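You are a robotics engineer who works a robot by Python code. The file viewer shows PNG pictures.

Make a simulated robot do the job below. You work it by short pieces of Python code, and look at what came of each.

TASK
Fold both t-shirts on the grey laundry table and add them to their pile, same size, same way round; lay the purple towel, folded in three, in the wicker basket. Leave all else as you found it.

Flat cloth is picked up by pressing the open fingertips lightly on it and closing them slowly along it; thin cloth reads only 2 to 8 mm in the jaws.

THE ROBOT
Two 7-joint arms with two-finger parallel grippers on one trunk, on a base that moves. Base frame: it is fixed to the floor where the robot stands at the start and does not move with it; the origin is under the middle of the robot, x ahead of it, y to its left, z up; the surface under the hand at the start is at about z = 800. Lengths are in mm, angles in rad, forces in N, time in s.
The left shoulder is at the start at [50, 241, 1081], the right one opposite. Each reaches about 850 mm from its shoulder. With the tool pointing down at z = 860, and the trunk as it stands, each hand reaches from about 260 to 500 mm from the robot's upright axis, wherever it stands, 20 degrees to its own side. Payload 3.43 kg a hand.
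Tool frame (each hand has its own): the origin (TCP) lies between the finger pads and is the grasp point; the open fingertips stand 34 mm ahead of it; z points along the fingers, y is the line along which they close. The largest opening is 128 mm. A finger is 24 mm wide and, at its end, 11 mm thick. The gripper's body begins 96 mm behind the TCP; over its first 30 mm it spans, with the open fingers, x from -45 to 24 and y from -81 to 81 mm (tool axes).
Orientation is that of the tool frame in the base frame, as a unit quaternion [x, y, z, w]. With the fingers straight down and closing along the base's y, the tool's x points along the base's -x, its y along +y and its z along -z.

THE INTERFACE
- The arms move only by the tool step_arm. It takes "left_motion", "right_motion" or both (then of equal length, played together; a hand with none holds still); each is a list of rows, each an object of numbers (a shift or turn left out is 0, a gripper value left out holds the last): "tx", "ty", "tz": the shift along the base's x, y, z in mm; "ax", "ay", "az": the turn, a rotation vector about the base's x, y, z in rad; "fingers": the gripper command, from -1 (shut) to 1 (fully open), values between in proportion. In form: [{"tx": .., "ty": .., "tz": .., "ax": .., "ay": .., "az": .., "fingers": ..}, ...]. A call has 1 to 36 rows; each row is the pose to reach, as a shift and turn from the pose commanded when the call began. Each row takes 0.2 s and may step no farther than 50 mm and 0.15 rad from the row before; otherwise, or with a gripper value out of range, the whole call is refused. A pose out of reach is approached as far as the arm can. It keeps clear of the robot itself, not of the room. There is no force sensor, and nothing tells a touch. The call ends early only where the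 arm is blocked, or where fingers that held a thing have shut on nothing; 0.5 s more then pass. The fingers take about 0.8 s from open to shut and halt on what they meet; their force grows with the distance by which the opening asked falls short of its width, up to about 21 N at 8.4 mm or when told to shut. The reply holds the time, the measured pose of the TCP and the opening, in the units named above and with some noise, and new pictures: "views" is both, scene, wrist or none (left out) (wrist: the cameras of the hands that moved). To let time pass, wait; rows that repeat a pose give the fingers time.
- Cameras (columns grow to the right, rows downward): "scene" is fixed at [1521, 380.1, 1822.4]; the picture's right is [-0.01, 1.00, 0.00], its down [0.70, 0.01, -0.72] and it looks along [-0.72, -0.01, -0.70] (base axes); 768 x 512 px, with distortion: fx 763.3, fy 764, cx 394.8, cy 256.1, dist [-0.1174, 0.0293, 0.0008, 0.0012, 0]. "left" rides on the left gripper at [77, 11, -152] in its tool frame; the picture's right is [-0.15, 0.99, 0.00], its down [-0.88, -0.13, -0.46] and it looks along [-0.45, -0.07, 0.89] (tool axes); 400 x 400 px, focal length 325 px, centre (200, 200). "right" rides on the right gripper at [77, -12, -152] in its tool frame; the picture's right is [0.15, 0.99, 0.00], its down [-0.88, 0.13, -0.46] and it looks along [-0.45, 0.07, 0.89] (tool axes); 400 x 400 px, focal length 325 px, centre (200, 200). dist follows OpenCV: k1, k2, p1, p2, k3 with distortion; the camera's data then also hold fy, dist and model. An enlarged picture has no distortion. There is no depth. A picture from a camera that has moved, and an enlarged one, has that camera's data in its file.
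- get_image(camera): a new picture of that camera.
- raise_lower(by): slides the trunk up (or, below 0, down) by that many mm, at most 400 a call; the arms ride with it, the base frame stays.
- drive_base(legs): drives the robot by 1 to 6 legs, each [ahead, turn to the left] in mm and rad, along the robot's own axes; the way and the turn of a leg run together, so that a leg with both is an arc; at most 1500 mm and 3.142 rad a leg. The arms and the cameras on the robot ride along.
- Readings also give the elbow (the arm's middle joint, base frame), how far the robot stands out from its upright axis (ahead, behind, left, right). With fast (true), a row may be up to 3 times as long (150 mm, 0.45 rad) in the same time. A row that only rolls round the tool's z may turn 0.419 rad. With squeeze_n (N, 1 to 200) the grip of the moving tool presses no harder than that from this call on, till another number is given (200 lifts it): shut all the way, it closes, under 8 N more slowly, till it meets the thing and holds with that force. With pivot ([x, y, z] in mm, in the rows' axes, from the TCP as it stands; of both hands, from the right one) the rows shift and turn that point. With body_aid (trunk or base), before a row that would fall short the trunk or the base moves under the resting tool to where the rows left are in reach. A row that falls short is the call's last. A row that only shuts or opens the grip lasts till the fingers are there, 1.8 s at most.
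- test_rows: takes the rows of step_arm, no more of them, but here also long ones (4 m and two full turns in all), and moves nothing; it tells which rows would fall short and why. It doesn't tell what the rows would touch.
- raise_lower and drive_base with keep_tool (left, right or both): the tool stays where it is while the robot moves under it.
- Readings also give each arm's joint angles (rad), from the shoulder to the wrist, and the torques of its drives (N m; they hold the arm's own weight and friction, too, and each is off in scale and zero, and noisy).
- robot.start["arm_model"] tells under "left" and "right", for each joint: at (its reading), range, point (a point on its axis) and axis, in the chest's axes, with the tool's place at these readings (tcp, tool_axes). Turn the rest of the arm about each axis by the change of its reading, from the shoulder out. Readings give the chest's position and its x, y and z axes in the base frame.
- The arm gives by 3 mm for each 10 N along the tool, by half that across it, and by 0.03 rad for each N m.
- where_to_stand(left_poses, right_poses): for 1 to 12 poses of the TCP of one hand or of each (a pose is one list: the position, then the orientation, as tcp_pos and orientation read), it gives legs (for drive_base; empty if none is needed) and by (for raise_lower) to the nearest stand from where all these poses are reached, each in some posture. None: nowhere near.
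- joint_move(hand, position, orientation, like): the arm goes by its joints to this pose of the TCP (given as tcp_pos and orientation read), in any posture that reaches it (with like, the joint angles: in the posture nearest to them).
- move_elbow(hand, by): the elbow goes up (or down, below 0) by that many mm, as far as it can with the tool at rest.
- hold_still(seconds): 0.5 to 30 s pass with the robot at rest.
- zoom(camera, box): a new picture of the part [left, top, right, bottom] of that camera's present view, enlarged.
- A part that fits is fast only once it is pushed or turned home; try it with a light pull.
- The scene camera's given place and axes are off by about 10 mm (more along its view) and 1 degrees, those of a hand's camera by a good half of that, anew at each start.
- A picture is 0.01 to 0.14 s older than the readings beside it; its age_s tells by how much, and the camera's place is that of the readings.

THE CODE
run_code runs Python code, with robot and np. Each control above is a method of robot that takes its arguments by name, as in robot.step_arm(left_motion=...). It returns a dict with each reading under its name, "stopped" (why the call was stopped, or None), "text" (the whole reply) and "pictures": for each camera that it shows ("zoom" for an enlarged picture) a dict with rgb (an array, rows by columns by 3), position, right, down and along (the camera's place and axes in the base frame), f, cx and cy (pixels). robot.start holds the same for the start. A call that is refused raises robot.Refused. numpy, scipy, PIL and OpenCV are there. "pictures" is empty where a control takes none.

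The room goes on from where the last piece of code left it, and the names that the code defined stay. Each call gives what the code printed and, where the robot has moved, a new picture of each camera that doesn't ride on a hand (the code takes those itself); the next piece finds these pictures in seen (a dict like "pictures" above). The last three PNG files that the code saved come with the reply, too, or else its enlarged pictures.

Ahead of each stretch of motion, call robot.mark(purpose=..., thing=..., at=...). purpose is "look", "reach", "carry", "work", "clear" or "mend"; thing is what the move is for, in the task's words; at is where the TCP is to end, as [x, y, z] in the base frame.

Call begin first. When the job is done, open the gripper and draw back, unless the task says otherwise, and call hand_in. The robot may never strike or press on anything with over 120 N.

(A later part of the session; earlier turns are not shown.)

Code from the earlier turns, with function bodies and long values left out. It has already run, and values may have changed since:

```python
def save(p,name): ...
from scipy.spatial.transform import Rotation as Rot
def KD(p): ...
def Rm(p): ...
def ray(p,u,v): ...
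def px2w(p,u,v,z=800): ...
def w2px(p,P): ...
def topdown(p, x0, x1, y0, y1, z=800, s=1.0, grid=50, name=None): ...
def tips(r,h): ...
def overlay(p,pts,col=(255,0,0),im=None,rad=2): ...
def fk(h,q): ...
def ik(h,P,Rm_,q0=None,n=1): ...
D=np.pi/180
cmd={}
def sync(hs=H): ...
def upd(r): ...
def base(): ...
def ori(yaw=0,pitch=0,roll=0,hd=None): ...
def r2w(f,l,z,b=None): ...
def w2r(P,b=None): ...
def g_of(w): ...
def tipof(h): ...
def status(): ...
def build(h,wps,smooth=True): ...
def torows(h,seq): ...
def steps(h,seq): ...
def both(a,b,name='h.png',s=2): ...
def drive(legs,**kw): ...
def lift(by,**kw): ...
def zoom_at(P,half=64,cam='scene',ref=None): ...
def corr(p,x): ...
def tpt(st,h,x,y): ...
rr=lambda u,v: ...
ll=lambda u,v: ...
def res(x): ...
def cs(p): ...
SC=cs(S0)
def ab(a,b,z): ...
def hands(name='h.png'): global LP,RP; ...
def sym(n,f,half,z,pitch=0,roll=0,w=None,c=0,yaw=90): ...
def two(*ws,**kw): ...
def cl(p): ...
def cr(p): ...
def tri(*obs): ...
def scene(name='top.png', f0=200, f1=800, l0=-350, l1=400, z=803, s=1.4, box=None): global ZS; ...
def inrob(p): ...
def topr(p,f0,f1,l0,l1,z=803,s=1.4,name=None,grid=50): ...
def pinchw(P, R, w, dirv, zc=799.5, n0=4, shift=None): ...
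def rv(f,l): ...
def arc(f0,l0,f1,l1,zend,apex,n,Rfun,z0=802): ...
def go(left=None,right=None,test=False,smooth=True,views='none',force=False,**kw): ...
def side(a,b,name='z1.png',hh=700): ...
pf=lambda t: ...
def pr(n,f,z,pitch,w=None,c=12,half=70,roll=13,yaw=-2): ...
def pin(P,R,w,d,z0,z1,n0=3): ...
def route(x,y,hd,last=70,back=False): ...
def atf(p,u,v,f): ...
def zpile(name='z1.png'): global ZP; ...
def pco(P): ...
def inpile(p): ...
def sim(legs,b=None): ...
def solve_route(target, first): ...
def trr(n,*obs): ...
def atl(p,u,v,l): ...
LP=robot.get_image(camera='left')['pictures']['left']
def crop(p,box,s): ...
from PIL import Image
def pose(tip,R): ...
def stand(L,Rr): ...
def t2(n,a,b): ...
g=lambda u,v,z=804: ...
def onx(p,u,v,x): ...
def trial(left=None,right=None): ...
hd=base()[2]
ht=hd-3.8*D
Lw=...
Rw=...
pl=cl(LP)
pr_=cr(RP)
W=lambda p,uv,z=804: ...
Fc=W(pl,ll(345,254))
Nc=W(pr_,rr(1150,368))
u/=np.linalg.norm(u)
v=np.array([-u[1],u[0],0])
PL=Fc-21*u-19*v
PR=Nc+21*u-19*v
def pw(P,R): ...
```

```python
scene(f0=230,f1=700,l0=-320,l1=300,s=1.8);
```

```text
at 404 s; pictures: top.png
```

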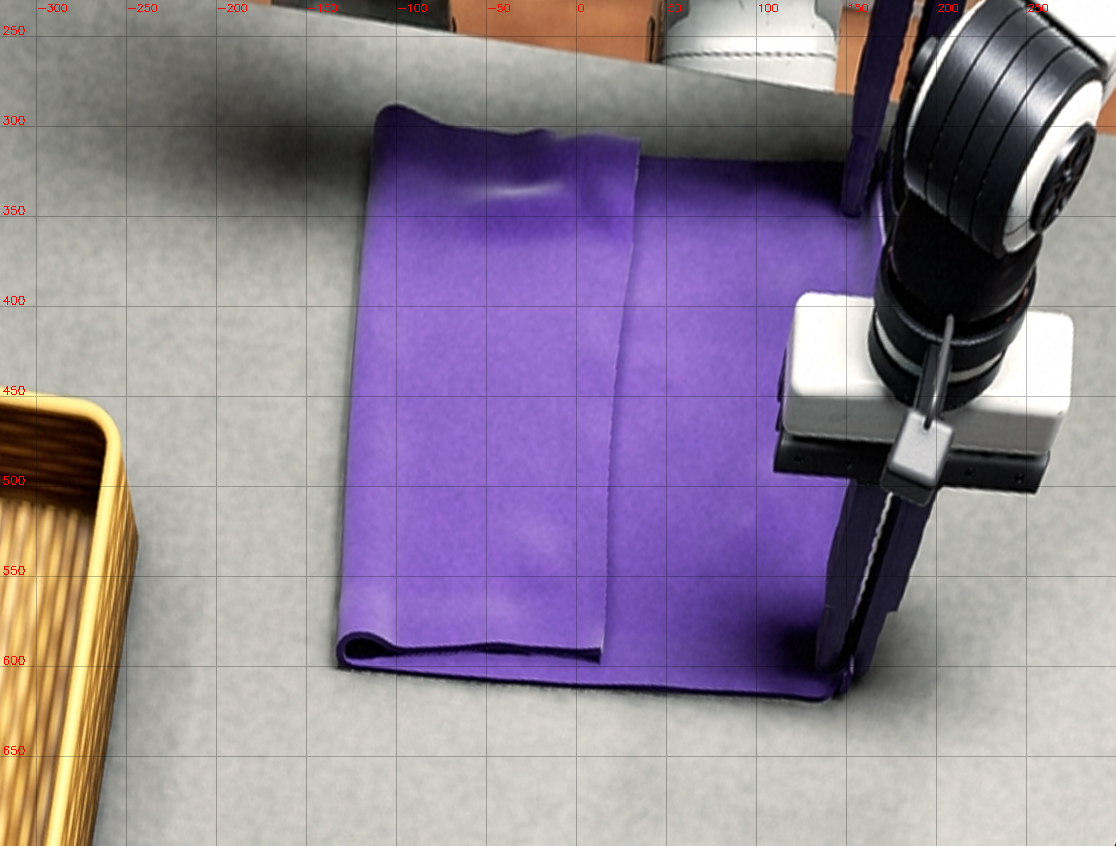

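```python
def arcw(f0,l0,f1,l1,zend,apex,n,Rf):
    out=[]
    for i in range(1,n+1):
        t=i/n; s=t*t*(3-2*t)*0.45+0.55*t; th=np.pi*s; u=(1-np.cos(th))/2
        out.append((1,r2w(f0+(f1-f0)*u,l0+(l1-l0)*u,803+(zend-803)*u+apex*np.sin(th)),Rf(t),None))
    return out
Lw=arcw(594,148.5,586,-75,829,92,18,lambda t:ori(180,3+6*t,-1-9*t,hd=ht))
Rw=arcw(340,164.5,332,-56,829,92,18,lambda t:ori(-180,0,-1-5*t,hd=ht))
robot.mark(purpose='work',thing='purple towel',at=[float(x) for x in r2w(581,-69,862)])
go(left=Lw,right=Rw); status(); hands()
scene(f0=230,f1=700,l0=-320,l1=300,s=1.8);
```

```text
left tip [767.9 212.2 828.1] rel [585. -75. 828.] err [-0.8 -0.  -0.9] w 5.3 q [1.74, -0.08, -1.94, 0.93, -1.22, 1.14, 0.86] tau [17.2, 1.25, 5.67, -2.08, -0.06, -0.37, 0.04]
right tip [516.6 174.8 827.4] rel [332. -57. 827.] err [-0.3 -0.7 -1.6] w 5.5 q [1.7, 0.35, -1.7, 2.05, -1.49, 1.55, 1.76] tau [12.14, -0.02, 6.72, -0.13, -0.08, 0.03, -0.1]
base [180.6   158.      0.219] chest z 1097.7 out [650.0, 280.0, 300.0, 380.0] t 407.6
at 408 s; pictures: scene, h.png, top.png
```

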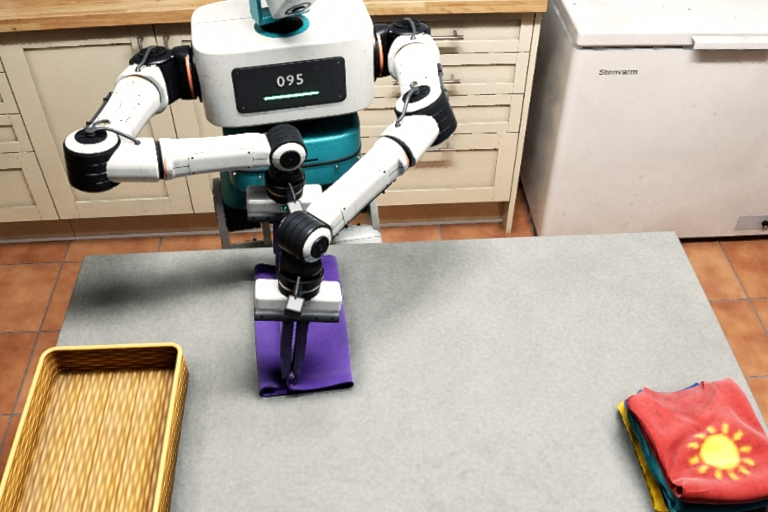

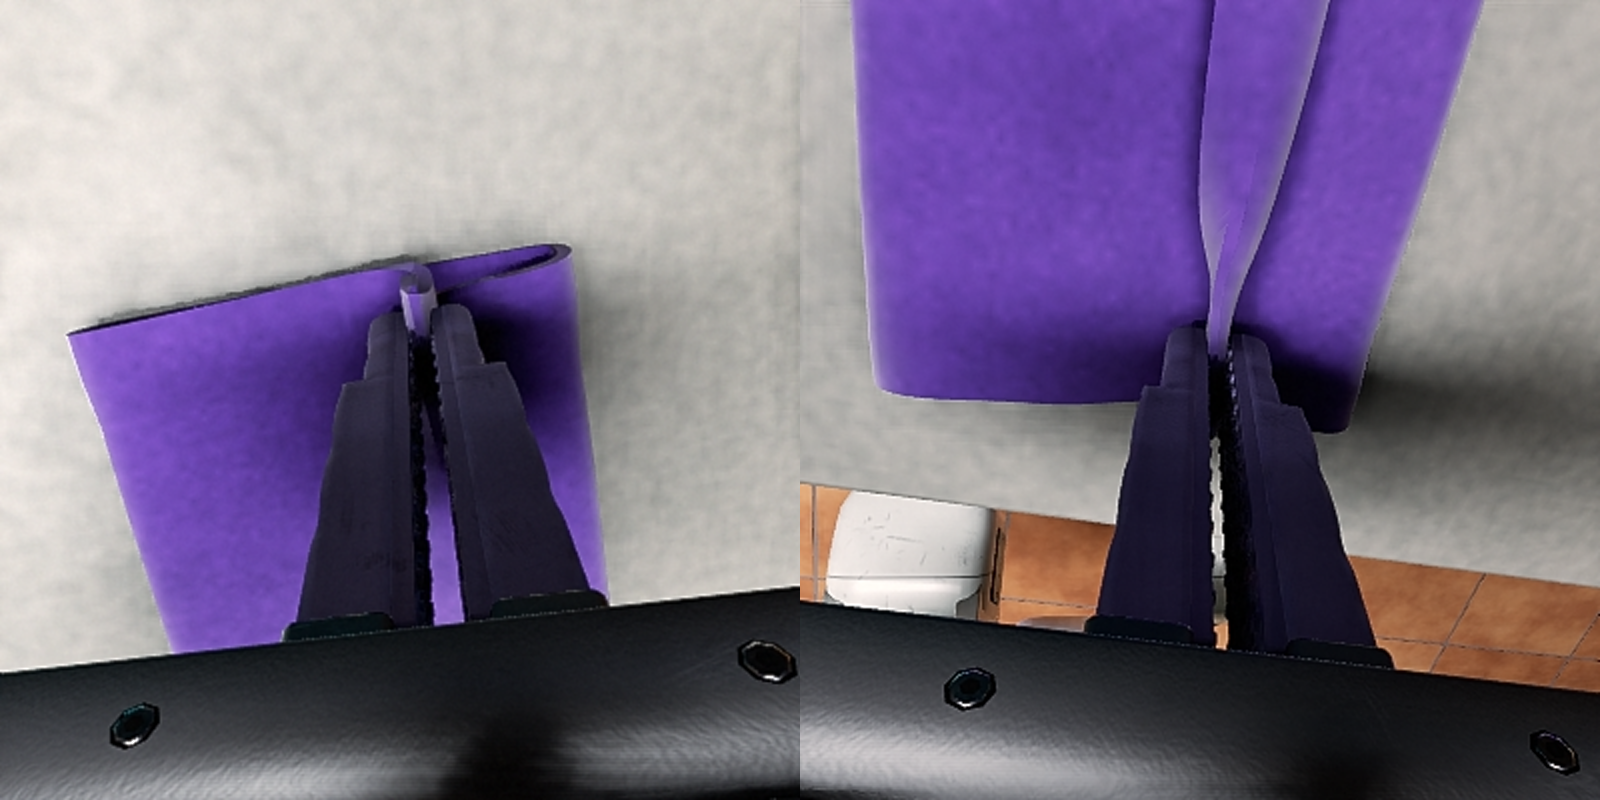

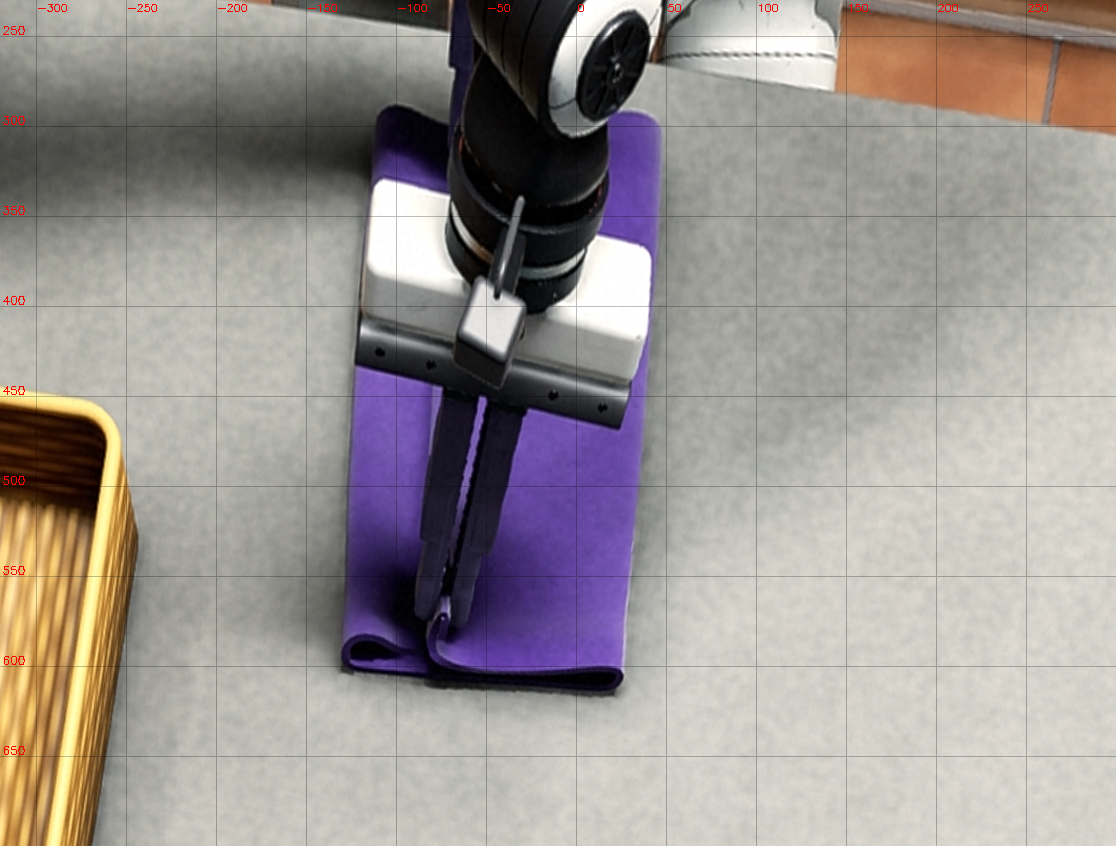

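```python
RL=ori(180,2,-8,hd=ht); RR=ori(-180,0,-8,hd=ht)
Lw=[(3,r2w(585,-84,829),None,30),(4,r2w(583,-122,832),ori(180,12,-11,hd=ht),None),(3,r2w(580,-120,872),None,None),(4,r2w(572,-55,878),ori(180,6,-9,hd=ht),48),(4,r2w(566,5,848),RL,None)]
Rw=[(3,r2w(331,-65,829),None,30),(4,r2w(329,-103,832),None,None),(3,r2w(332,-102,872),None,None),(4,r2w(346,-40,878),ori(-180,0,-7,hd=ht),48),(4,r2w(357,20,848),RR,None)]
if go(left=Lw,right=Rw,test=True):
    robot.mark(purpose='reach',thing='purple towel',at=[float(x) for x in r2w(565,10,840)])
    go(left=Lw,right=Rw); status(); hands()
    scene(f0=230,f1=700,l0=-320,l1=300,s=1.8);
```

```text
TEST n 18 every row is in reach
left tip [731.2 286.5 846.9] rel [565.   6. 847.] err [-0.8  0.5 -1. ] w 48.1 q [1.8, 0.11, -1.93, 1.07, -1.14, 1.27, 0.8] tau [16.91, 0.47, 6.38, -2.09, 0.02, -0.09, 0.05]
right tip [524.9 254.8 846.5] rel [357.  20. 847.] err [ 0.1 -0.3 -1.5] w 48.5 q [1.72, 0.07, -1.67, 1.73, -1.42, 1.61, 1.71] tau [12.97, -0.02, 7.12, -0.35, 0.05, 0.19, -0.08]
base [180.6   158.      0.219] chest z 1098.2 out [660.0, 280.0, 330.0, 300.0] t 411.6
at 412 s; pictures: scene, h.png, top.png
```

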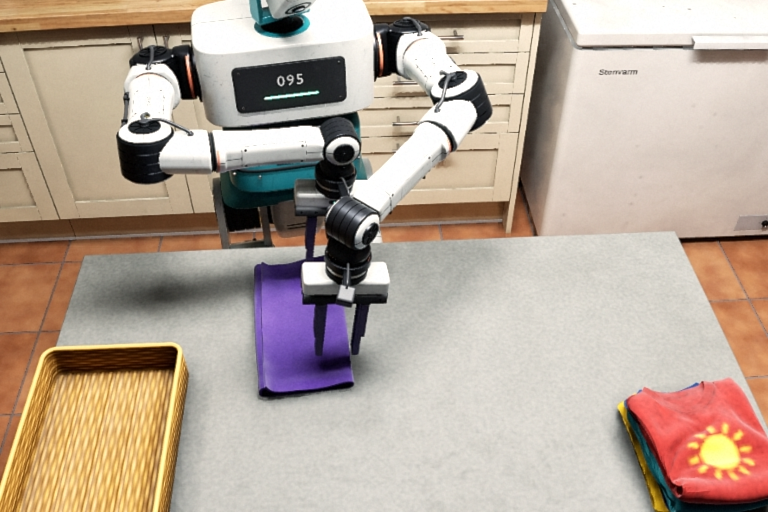

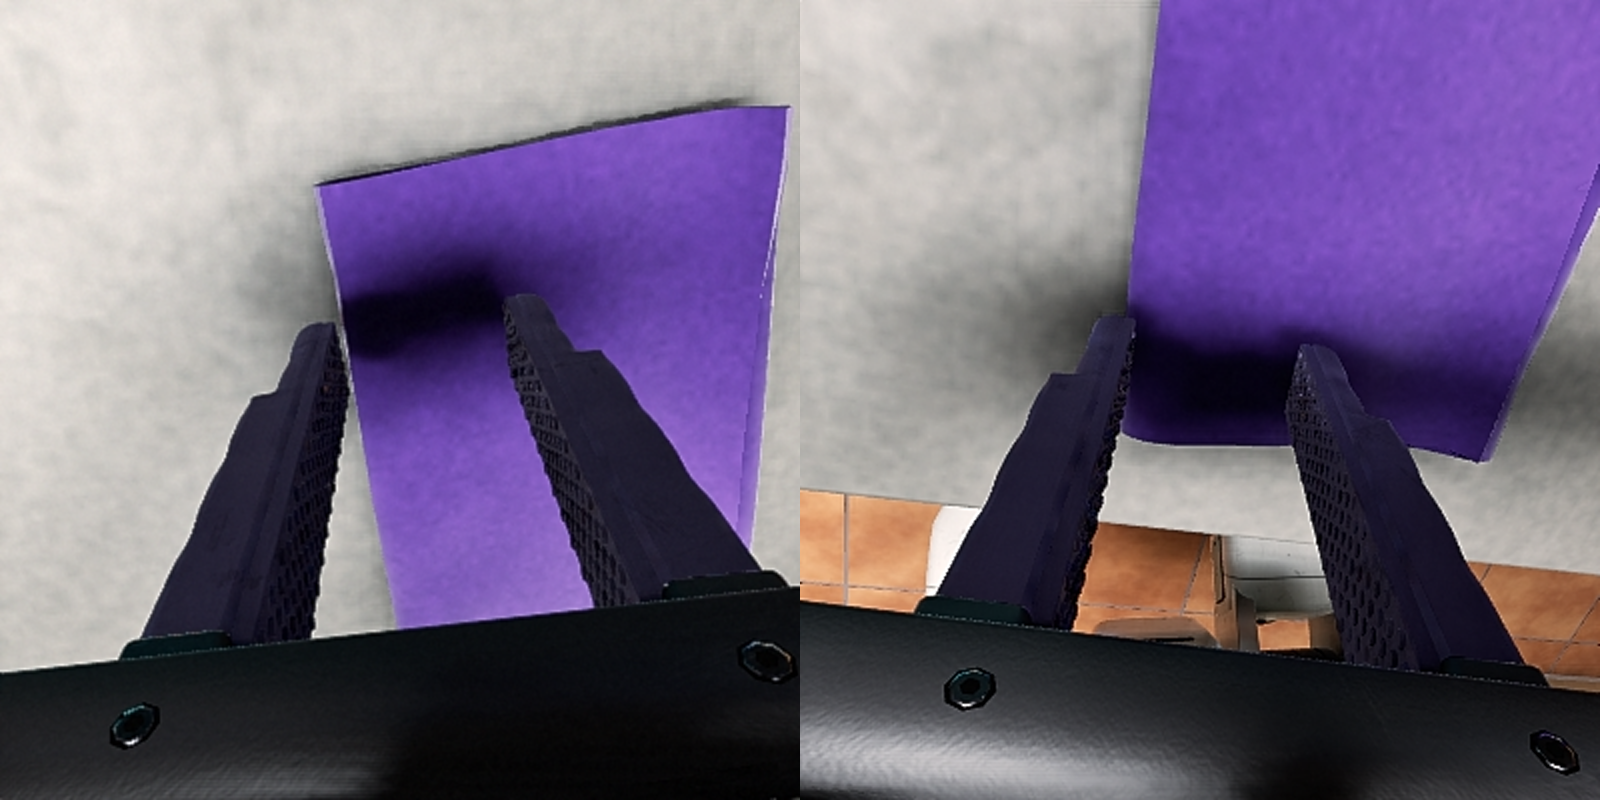

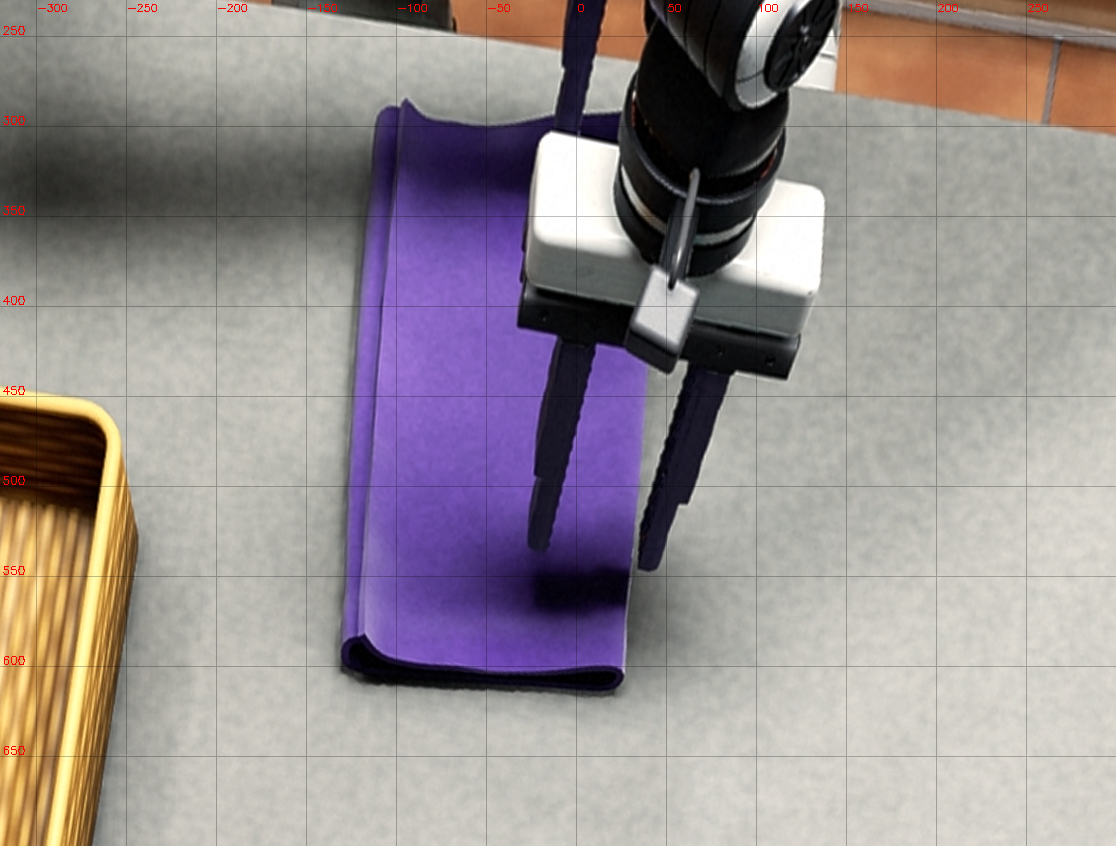

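```python
def virt(P,R,vb,dz=0):
    b=base(); d=np.array(P[:2])-vb[:2]; c,s=np.cos(vb[2]),np.sin(vb[2])
    return r2w(c*d[0]+s*d[1],-s*d[0]+c*d[1],P[2]-dz), Rot.from_euler('z',b[2]-vb[2])*R
hb=3.5*D; ub=np.array([np.cos(hb),np.sin(hb),0]); vbk=np.array([-np.sin(hb),np.cos(hb),0]); CB=np.array([914,-74,0.])
def bp(a,s,z): return CB+a*ub+s*vbk+np.array([0,0,z])
def vtest(vb,pl_,rl,pr2,rr2,dz=0):
    vb=np.array(vb); L=[];Rr=[]
    for s,z in [(-20,1000),(-45,920),(30,822),(60,830),(50,900)]:
        P,R=virt(bp(105,s,z),ori(180,pl_,rl,hd=hb),vb,dz); L.append((3 if not L else 1,P,R,None))
        P,R=virt(bp(-105,s,z),ori(-180,pr2,rr2,hd=hb),vb,dz); Rr.append((3 if not Rr else 1,P,R,None))
    return trial(left=L,right=Rr)
for vb in [(201,144,-0.6),(210,144,-0.45),(205,90,-0.5),(210,50,-0.4)]:
    for a in [(30,-22,28,0),(36,-26,32,0),(25,-30,30,-8)]:
        print(vb,a,vtest(vb,*a)[:210])
```

```text
(201, 144, -0.6) (30, -22, 28, 0) every row is in reach
(201, 144, -0.6) (36, -26, 32, 0) every row is in reach
(201, 144, -0.6) (25, -30, 30, -8) right hand would fall short: row 6 (row 6: the arm would meet the robot's body; short by 10.0 mm and 0.0 rad; no clear posture reaches the last pose from here; it does with the tool turned by [0.384, -0.367, 0.
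(210, 144, -0.45) (30, -22, 28, 0) left hand would fall short: row 3, 4, 5 (row 3: the arm is stretched; short by 59.0 mm and 0.14 rad; another posture of the arm reaches the last pose; with body_aid the robot looks for a place from which the ro
(210, 144, -0.45) (36, -26, 32, 0) left hand would fall short: row 4 (row 4: the arm is stretched; short by 11.0 mm and 0.0 rad; another posture of the arm reaches the last pose; with body_aid the robot looks for a place from which the rows are 
(210, 144, -0.45) (25, -30, 30, -8) left hand would fall short: row 3, 4, 5 (row 3: the arm is stretched; short by 65.0 mm and 0.157 rad; another posture of the arm reaches the last pose; with body_aid the robot looks for a place from which the r
(205, 90, -0.5) (30, -22, 28, 0) every row is in reach
(205, 90, -0.5) (36, -26, 32, 0) every row is in reach
(205, 90, -0.5) (25, -30, 30, -8) every row is in reach
(210, 50, -0.4) (30, -22, 28, 0) every row is in reach
(210, 50, -0.4) (36, -26, 32, 0) every row is in reach
(210, 50, -0.4) (25, -30, 30, -8) every row is in reach
at 412 s; pictures: scene
```

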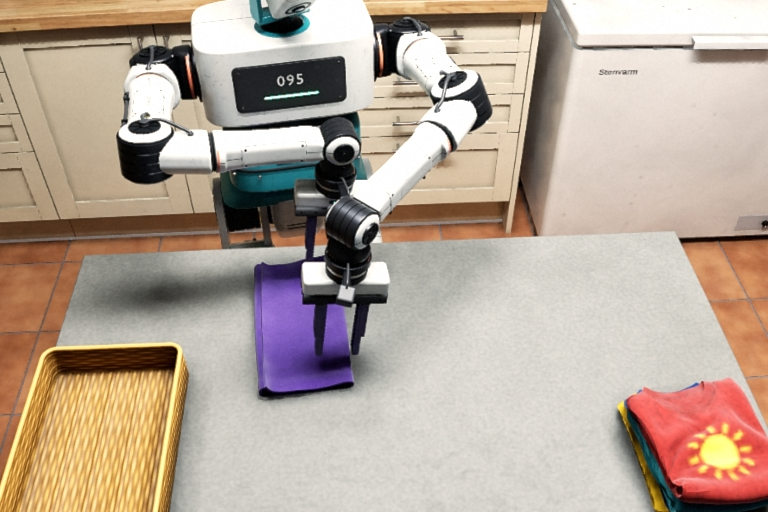

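```python
pl=cl(LP); pr_=cr(RP)
a1=W(pl,ll(316,187),810); a2=W(pl,ll(348,345),810); b1=W(pr_,rr(1122,420),811); b2=W(pr_,rr(1133,260),811); print(a1,a2,b1,b2)
sl=lambda f,a,b:a[1]+(b[1]-a[1])*(f-a[0])/(b[0]-a[0])
fL,fR=565,358
PL=np.array([fL,sl(fL,a1,a2)-20,0]); PR=np.array([fR,sl(fR,b1,b2)-20,0]); print(PL,PR)
RL=ori(180,9,-8,hd=ht); RR=ori(-180,7,-8,hd=ht)
def pw2(P,R): return [(4,r2w(P[0],P[1],807),R,None),(1,None,None,None),(8,r2w(*(P-17*v)[:2],809),None,0),(2,None,None,None)]
go(left=pw2(PL,RL),right=pw2(PR,RR)); status(); hands()
z1=zoom_at(r2w(570,-40,815),64,ref=SC); Image.fromarray(z1['rgb']).resize((1152,768),Image.LANCZOS).save('z1.png')
```

```text
[611.7  23.5 810. ] [558.3  26.8 810. ] [318.9  45.7 811. ] [379.3  43.9 811. ]
[565.           6.38595506   0.        ] [358.          24.53476821   0.        ]
left tip [732.9 271.8 809.7] rel [564.  -9. 810.] err [-0.4  1.5  0.7] w 15.3 q [1.78, 0.13, -2.0, 1.25, -1.28, 1.07, 0.96] tau [15.15, -0.04, 5.82, -1.71, -0.17, -0.36, 0.12]
right tip [527.  243.6 808.8] rel [357.   8. 809.] err [-0.6  0.5 -0.2] w 12.0 q [1.72, 0.08, -1.78, 1.86, -1.57, 1.51, 1.84] tau [11.45, 0.15, 5.66, 0.09, 0.18, 0.17, -0.04]
base [180.6   158.1     0.219] chest z 1096.9 out [630.0, 280.0, 340.0, 310.0] t 420.0
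at 420 s; pictures: scene, h.png, z1.png
```

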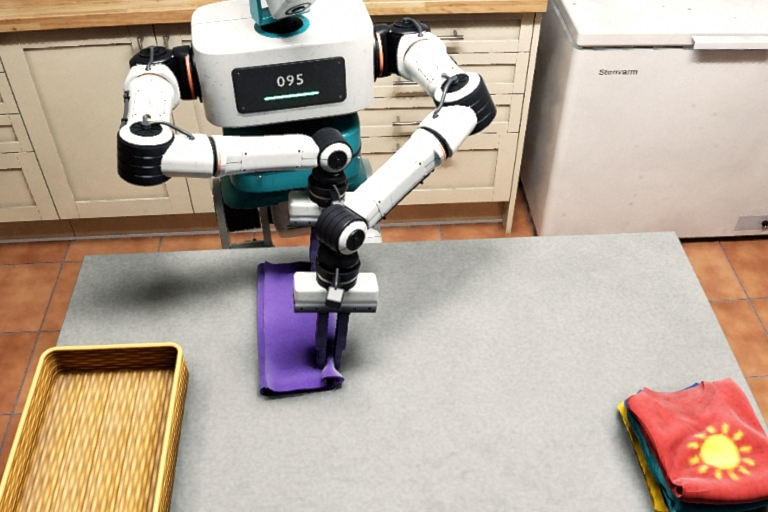

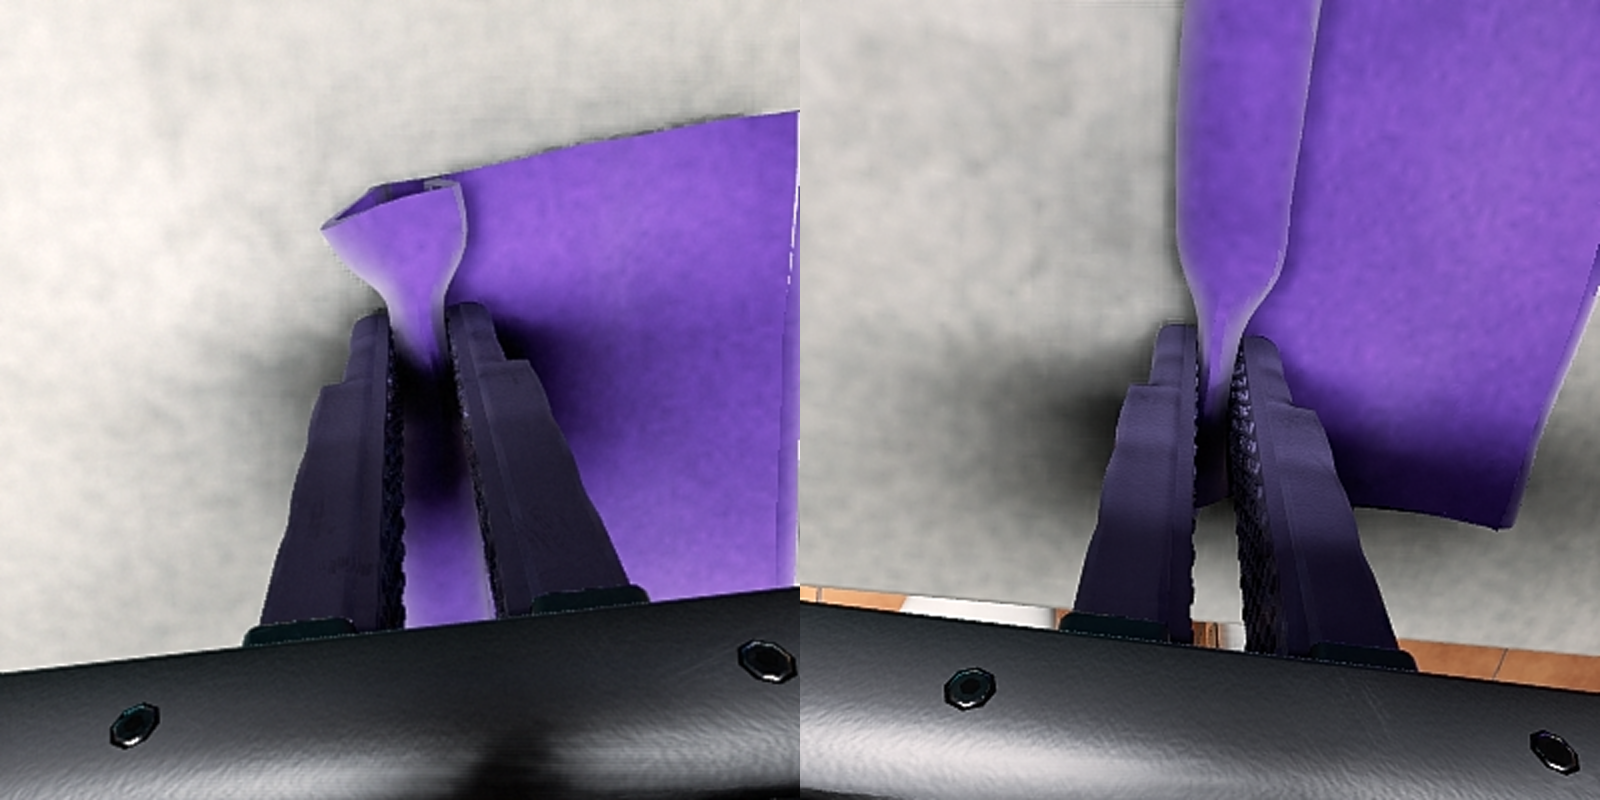

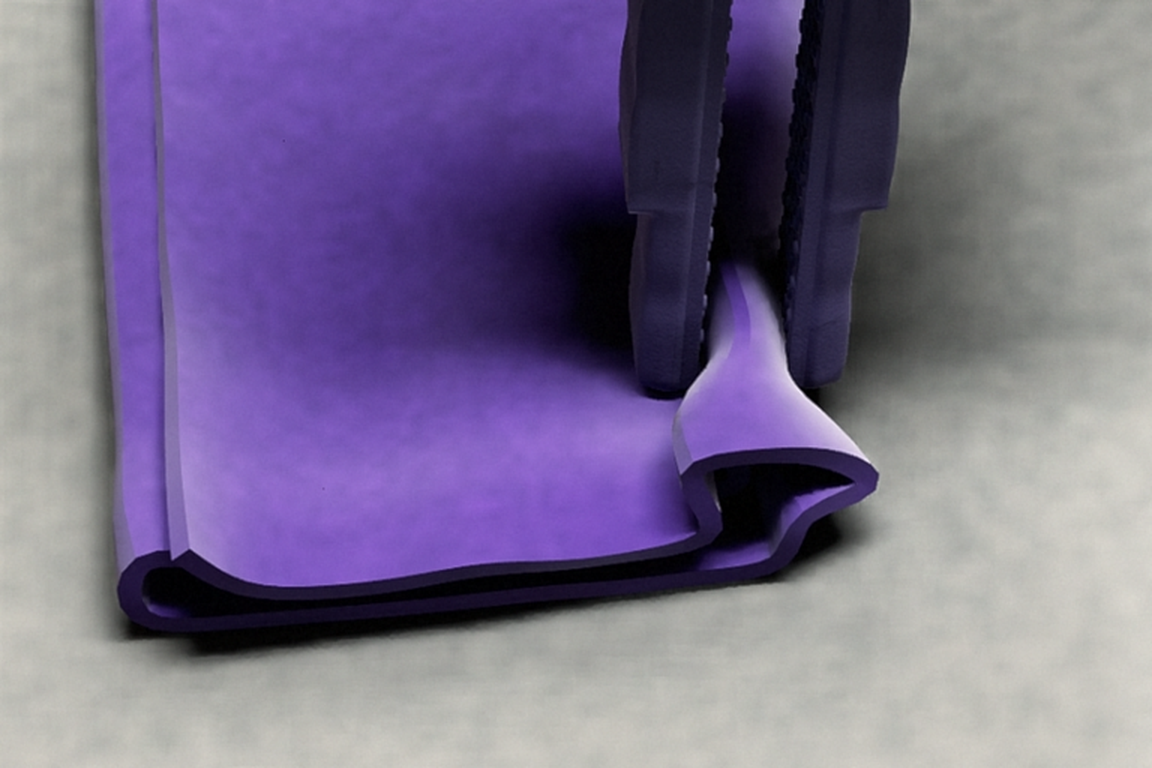

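```python
zl=robot.zoom(camera='left',box=[155,65,245,155])['pictures']['zoom']
zr=robot.zoom(camera='right',box=[165,195,255,285])['pictures']['zoom']
def gam(a,g=0.55): return (255*(np.asarray(a)/255.)**g).astype(np.uint8)
Image.fromarray(np.hstack([gam(zl['rgb']),gam(zr['rgb'],0.4)])).resize((1600,800),Image.LANCZOS).save('z2.png')
z1=zoom_at(r2w(605,-15,815),24,ref=SC); Image.fromarray(gam(z1['rgb'],0.45)).resize((1152,768),Image.LANCZOS).save('z1.png')
```

```text
at 420 s; pictures: z2.png, z1.png
```

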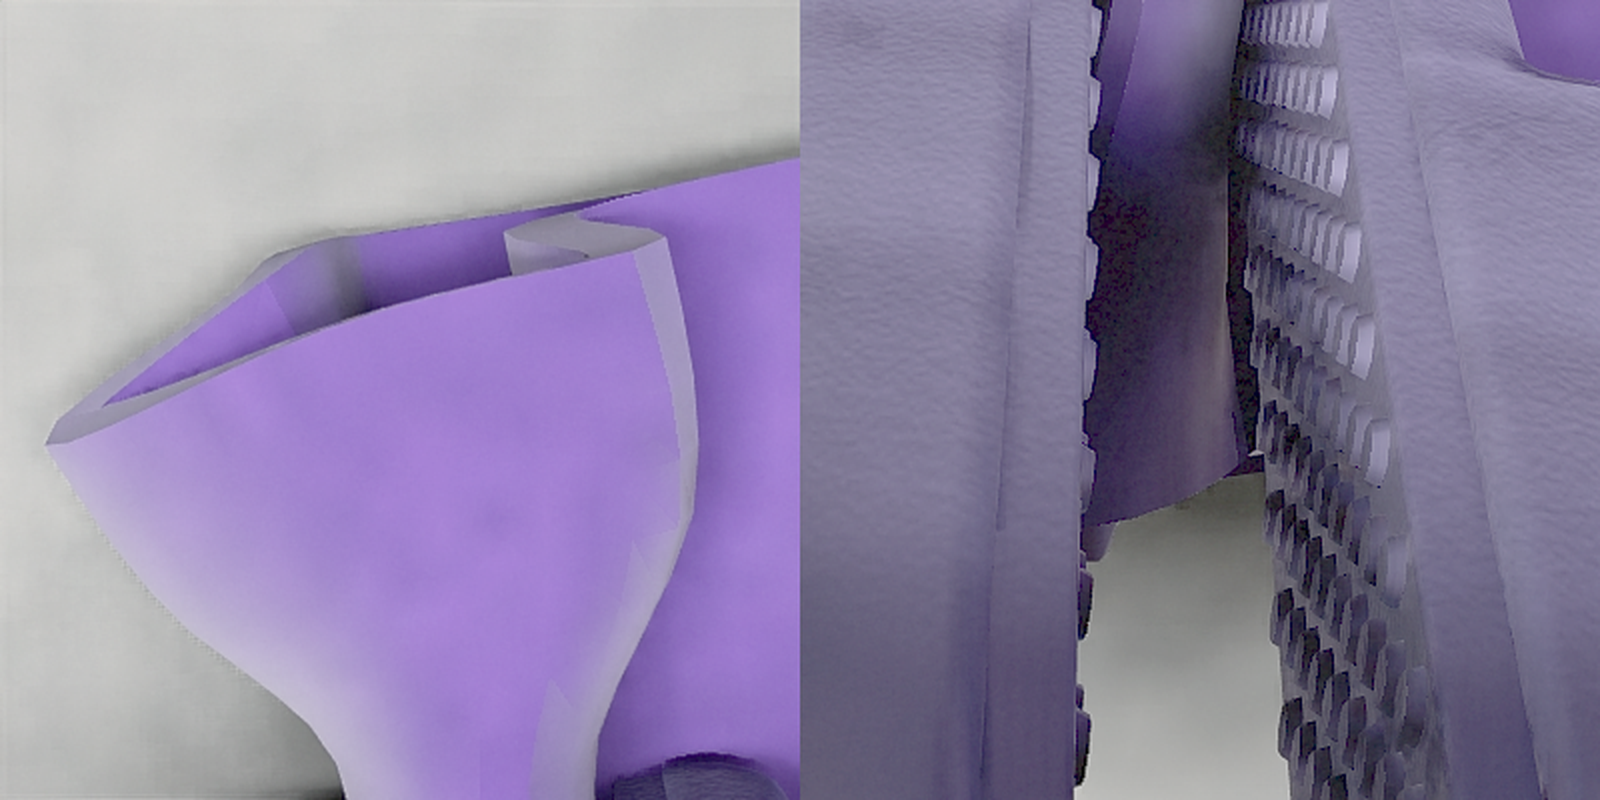

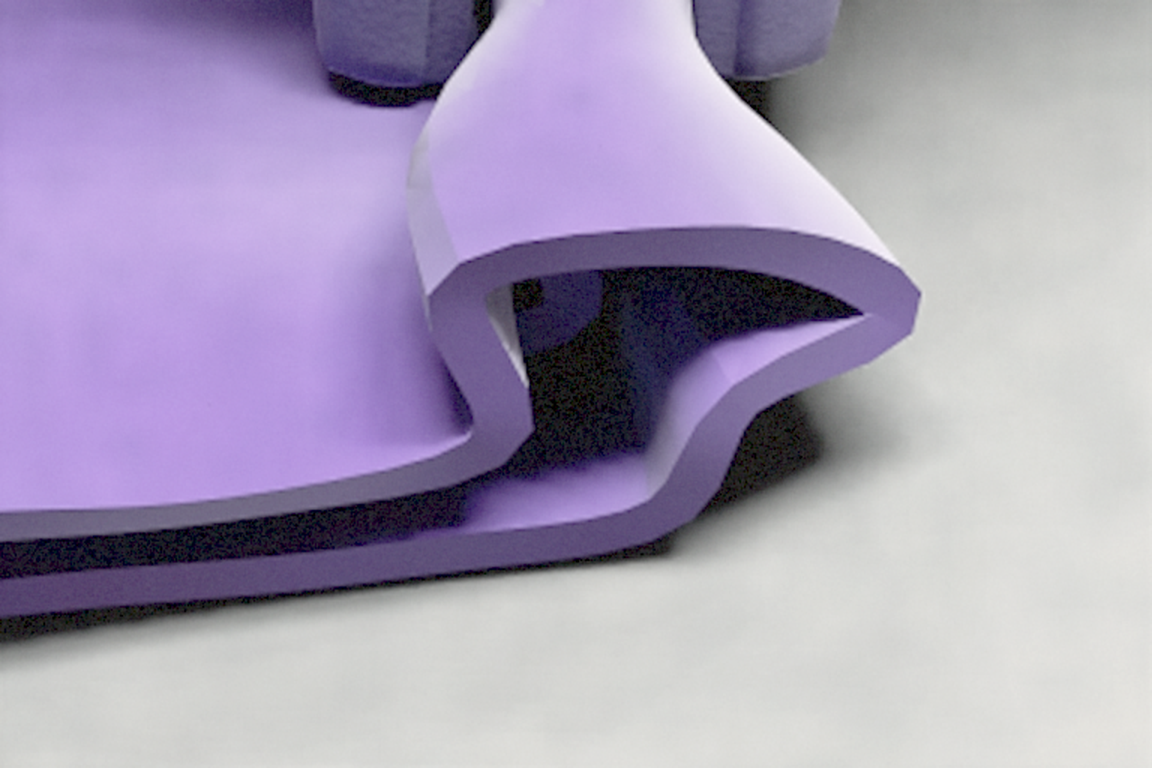

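```python
robot.mark(purpose='carry',thing='purple towel',at=[float(x) for x in bp(90,45,850)])
go(left=[(4,r2w(564,-28,860),None,None),(4,r2w(563,-75,918),ori(180,11,-9,hd=ht),None)],right=[(4,r2w(357,-10,860),None,None),(4,r2w(356,-57,918),ori(-180,9,-7,hd=ht),None)])
status(); hands()
z1=zoom_at(r2w(560,-90,860),80,ref=SC); Image.fromarray(gam(z1['rgb'],0.7)).resize((1152,768),Image.LANCZOS).save('z1.png')
```

```text
left tip [745.9 207.5 916.8] rel [563. -75. 917.] err [-0.4  0.2 -1.2] w 15.1 q [1.93, -0.03, -1.89, 1.08, -1.16, 1.23, 0.96] tau [16.68, 2.63, 5.61, -2.68, -0.4, -0.52, 0.13]
right tip [540.3 179.1 916.8] rel [356. -58. 917.] err [-0.3 -0.6 -1.2] w 10.8 q [1.91, 0.33, -1.6, 2.05, -1.38, 1.66, 1.78] tau [12.58, -0.51, 6.51, -1.48, 0.04, 0.27, -0.07]
base [180.6   158.1     0.219] chest z 1097.2 out [620.0, 280.0, 300.0, 370.0] t 422.1
at 423 s; pictures: scene, h.png, z1.png
```

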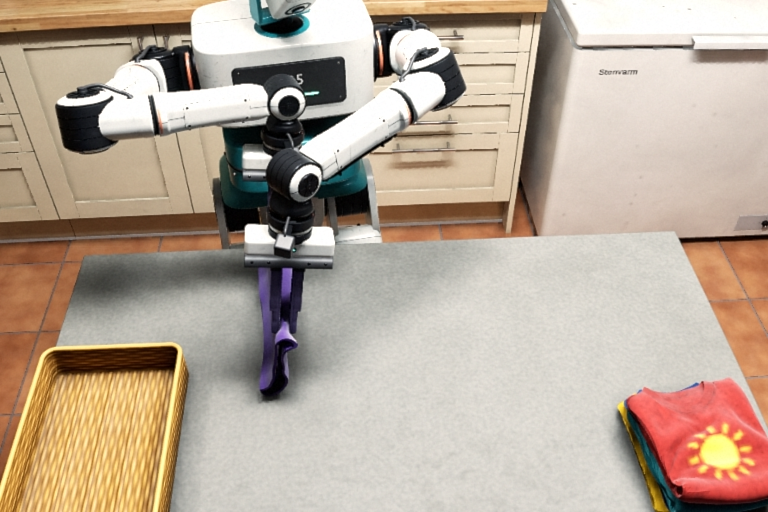

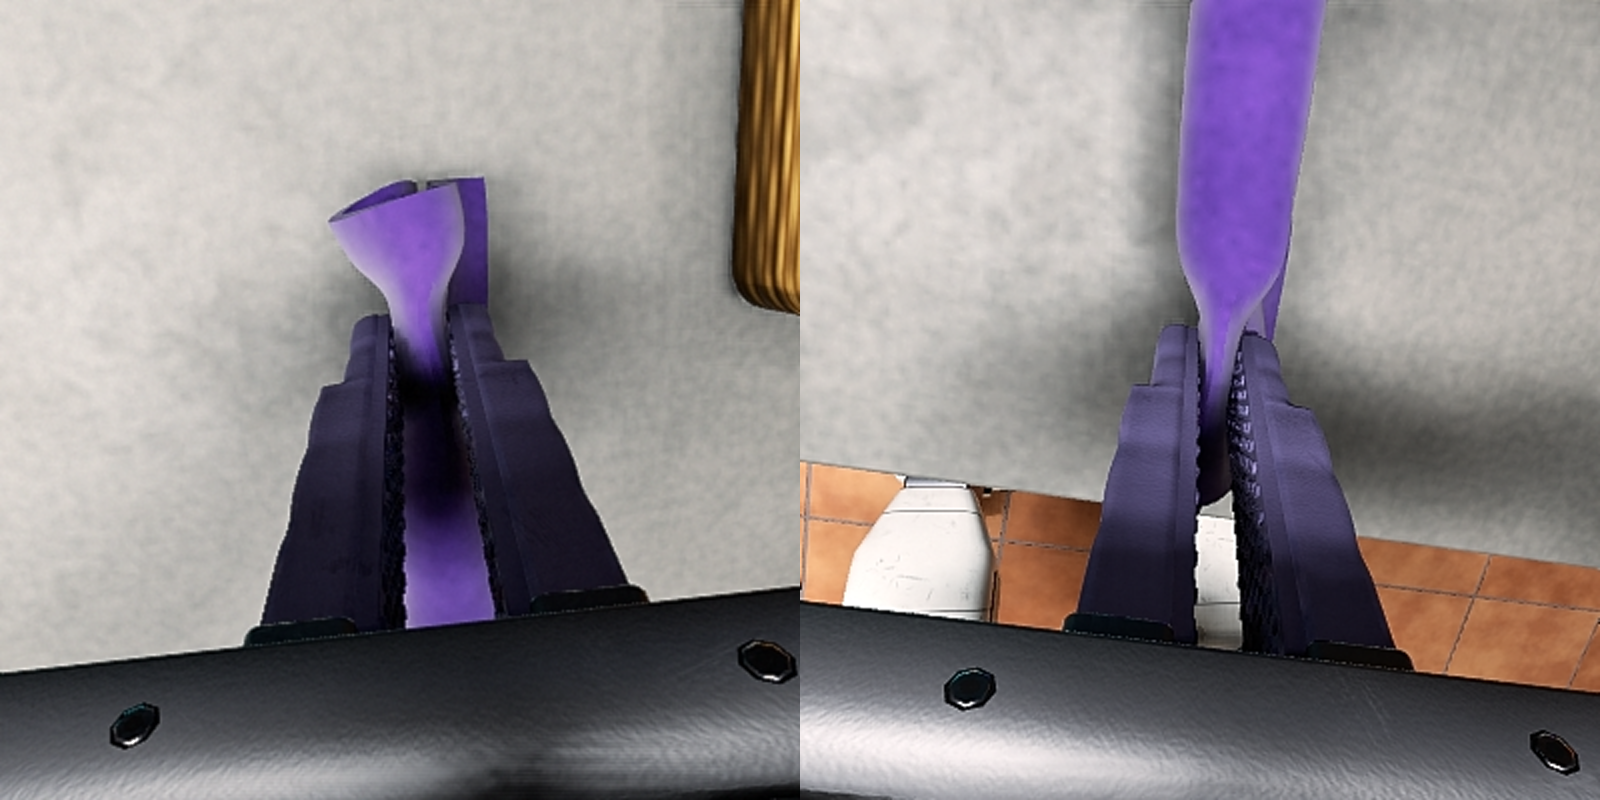

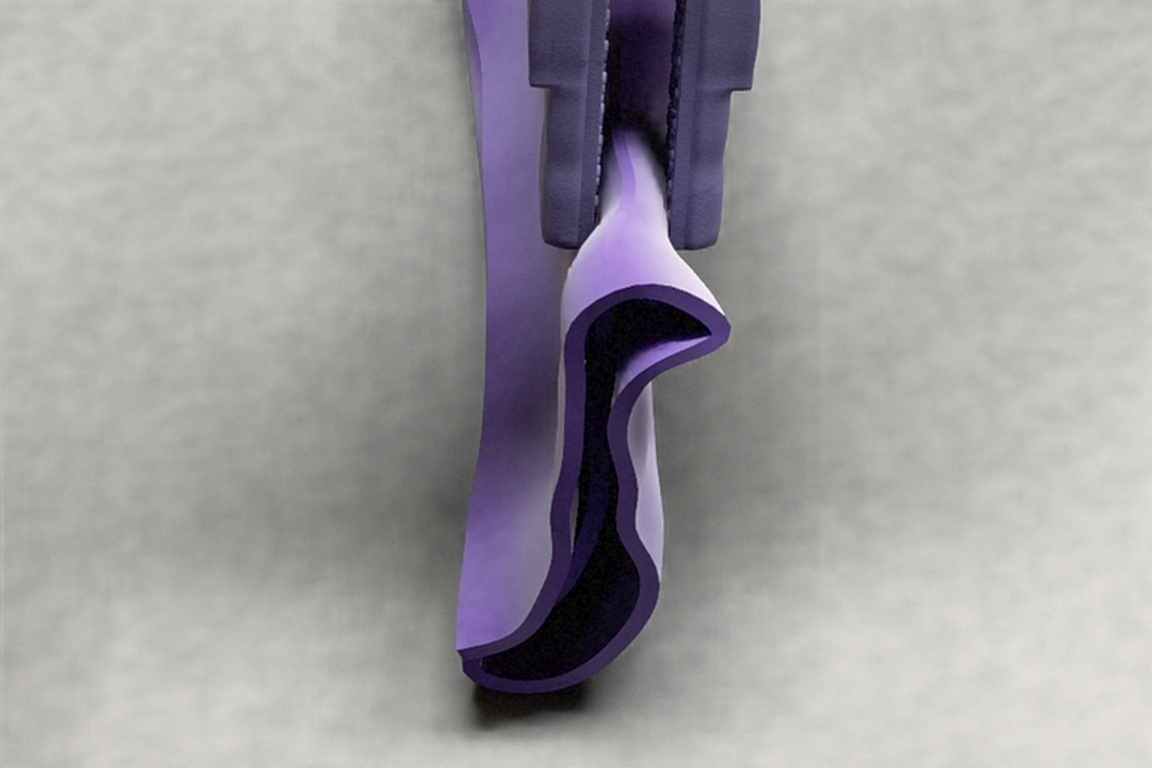

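```python
Lw=[(4,r2w(567,-100,985),ori(180,15,-12,hd=ht),None),(4,r2w(578,-150,1025),ori(180,20,-15,hd=ht),None)]
Rw=[(4,r2w(360,-83,985),ori(-180,13,-6,hd=ht),None),(4,r2w(371,-133,1025),ori(-180,17,-4,hd=ht),None)]
go(left=Lw,right=Rw); status(); hands()
z1=zoom_at(r2w(540,-150,950),90,ref=SC); Image.fromarray(gam(z1['rgb'],0.7)).resize((1152,768),Image.LANCZOS).save('z1.png')
```

```text
left tip [ 776.2  137.7 1024. ] rel [ 577. -149. 1024.] err [-1.   0.4 -1. ] w 13.9 q [2.05, -0.18, -1.78, 0.87, -1.15, 1.25, 0.92] tau [15.84, 4.18, 5.27, -3.17, -0.49, -0.73, 0.05]
right tip [ 571.1  108.  1023.5] rel [ 370. -134. 1024.] err [-0.7 -1.  -1.5] w 10.8 q [2.14, 0.64, -1.48, 2.14, -1.25, 1.75, 1.59] tau [10.88, -1.78, 5.87, -2.99, -0.24, 0.11, 0.04]
base [180.6   158.1     0.219] chest z 1097.8 out [600.0, 280.0, 300.0, 470.0] t 425.9
at 427 s; pictures: scene, h.png, z1.png
```

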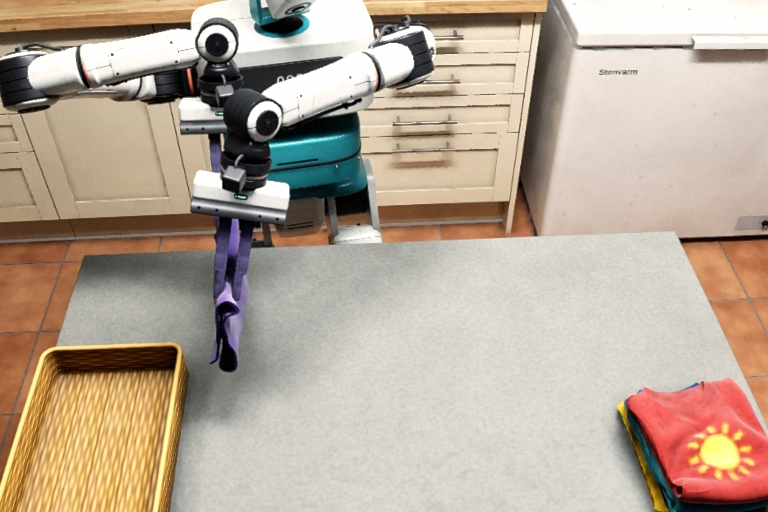

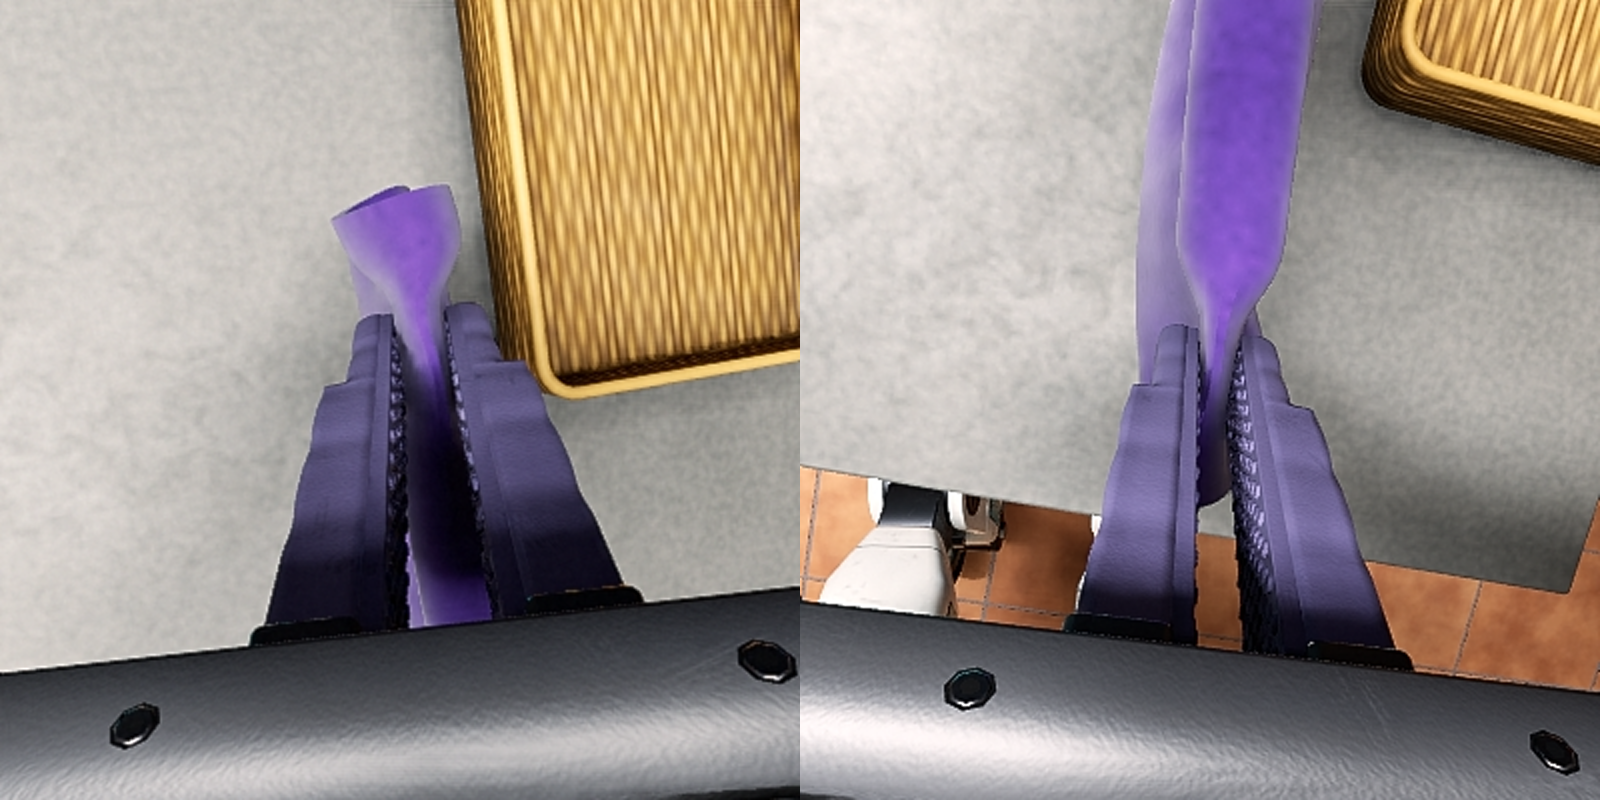

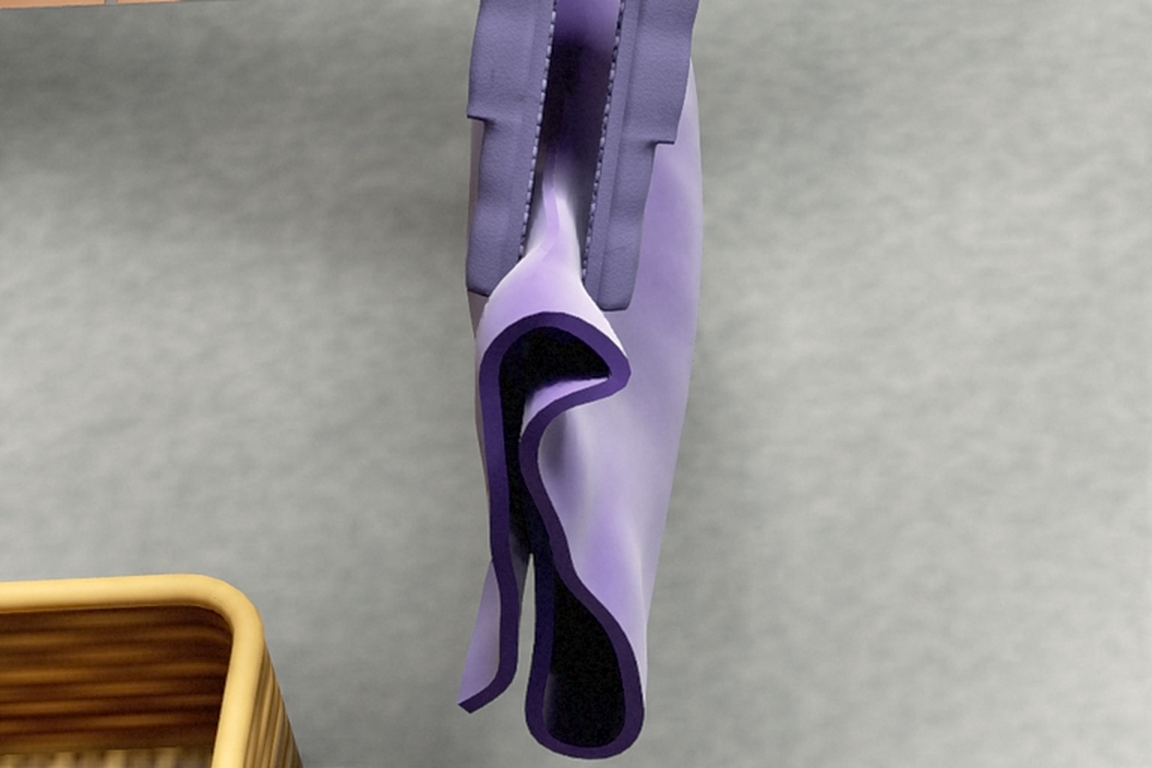

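```python
tl,tr=tipof('left'),tipof('right'); Rl,Rr_=cmd['left'][1],cmd['right'][1]
L=[];Rr=[]
for vb in [(180.6,158,0.0),(180.6,158,-0.2),(180.6,158,-0.4),(180.6,158,-0.6),(201,144,-0.6)]:
    P,R=virt(tl,Rl,np.array(vb)); L.append((2,P,R,None)); P,R=virt(tr,Rr_,np.array(vb)); Rr.append((2,P,R,None))
print(w2r(L[-1][1]).round(),w2r(Rr[-1][1]).round(),trial(left=L,right=Rr))
```

```text
[ 478.  320. 1024.] [ 326.  179. 1024.] every row is in reach
at 428 s; pictures: scene
```

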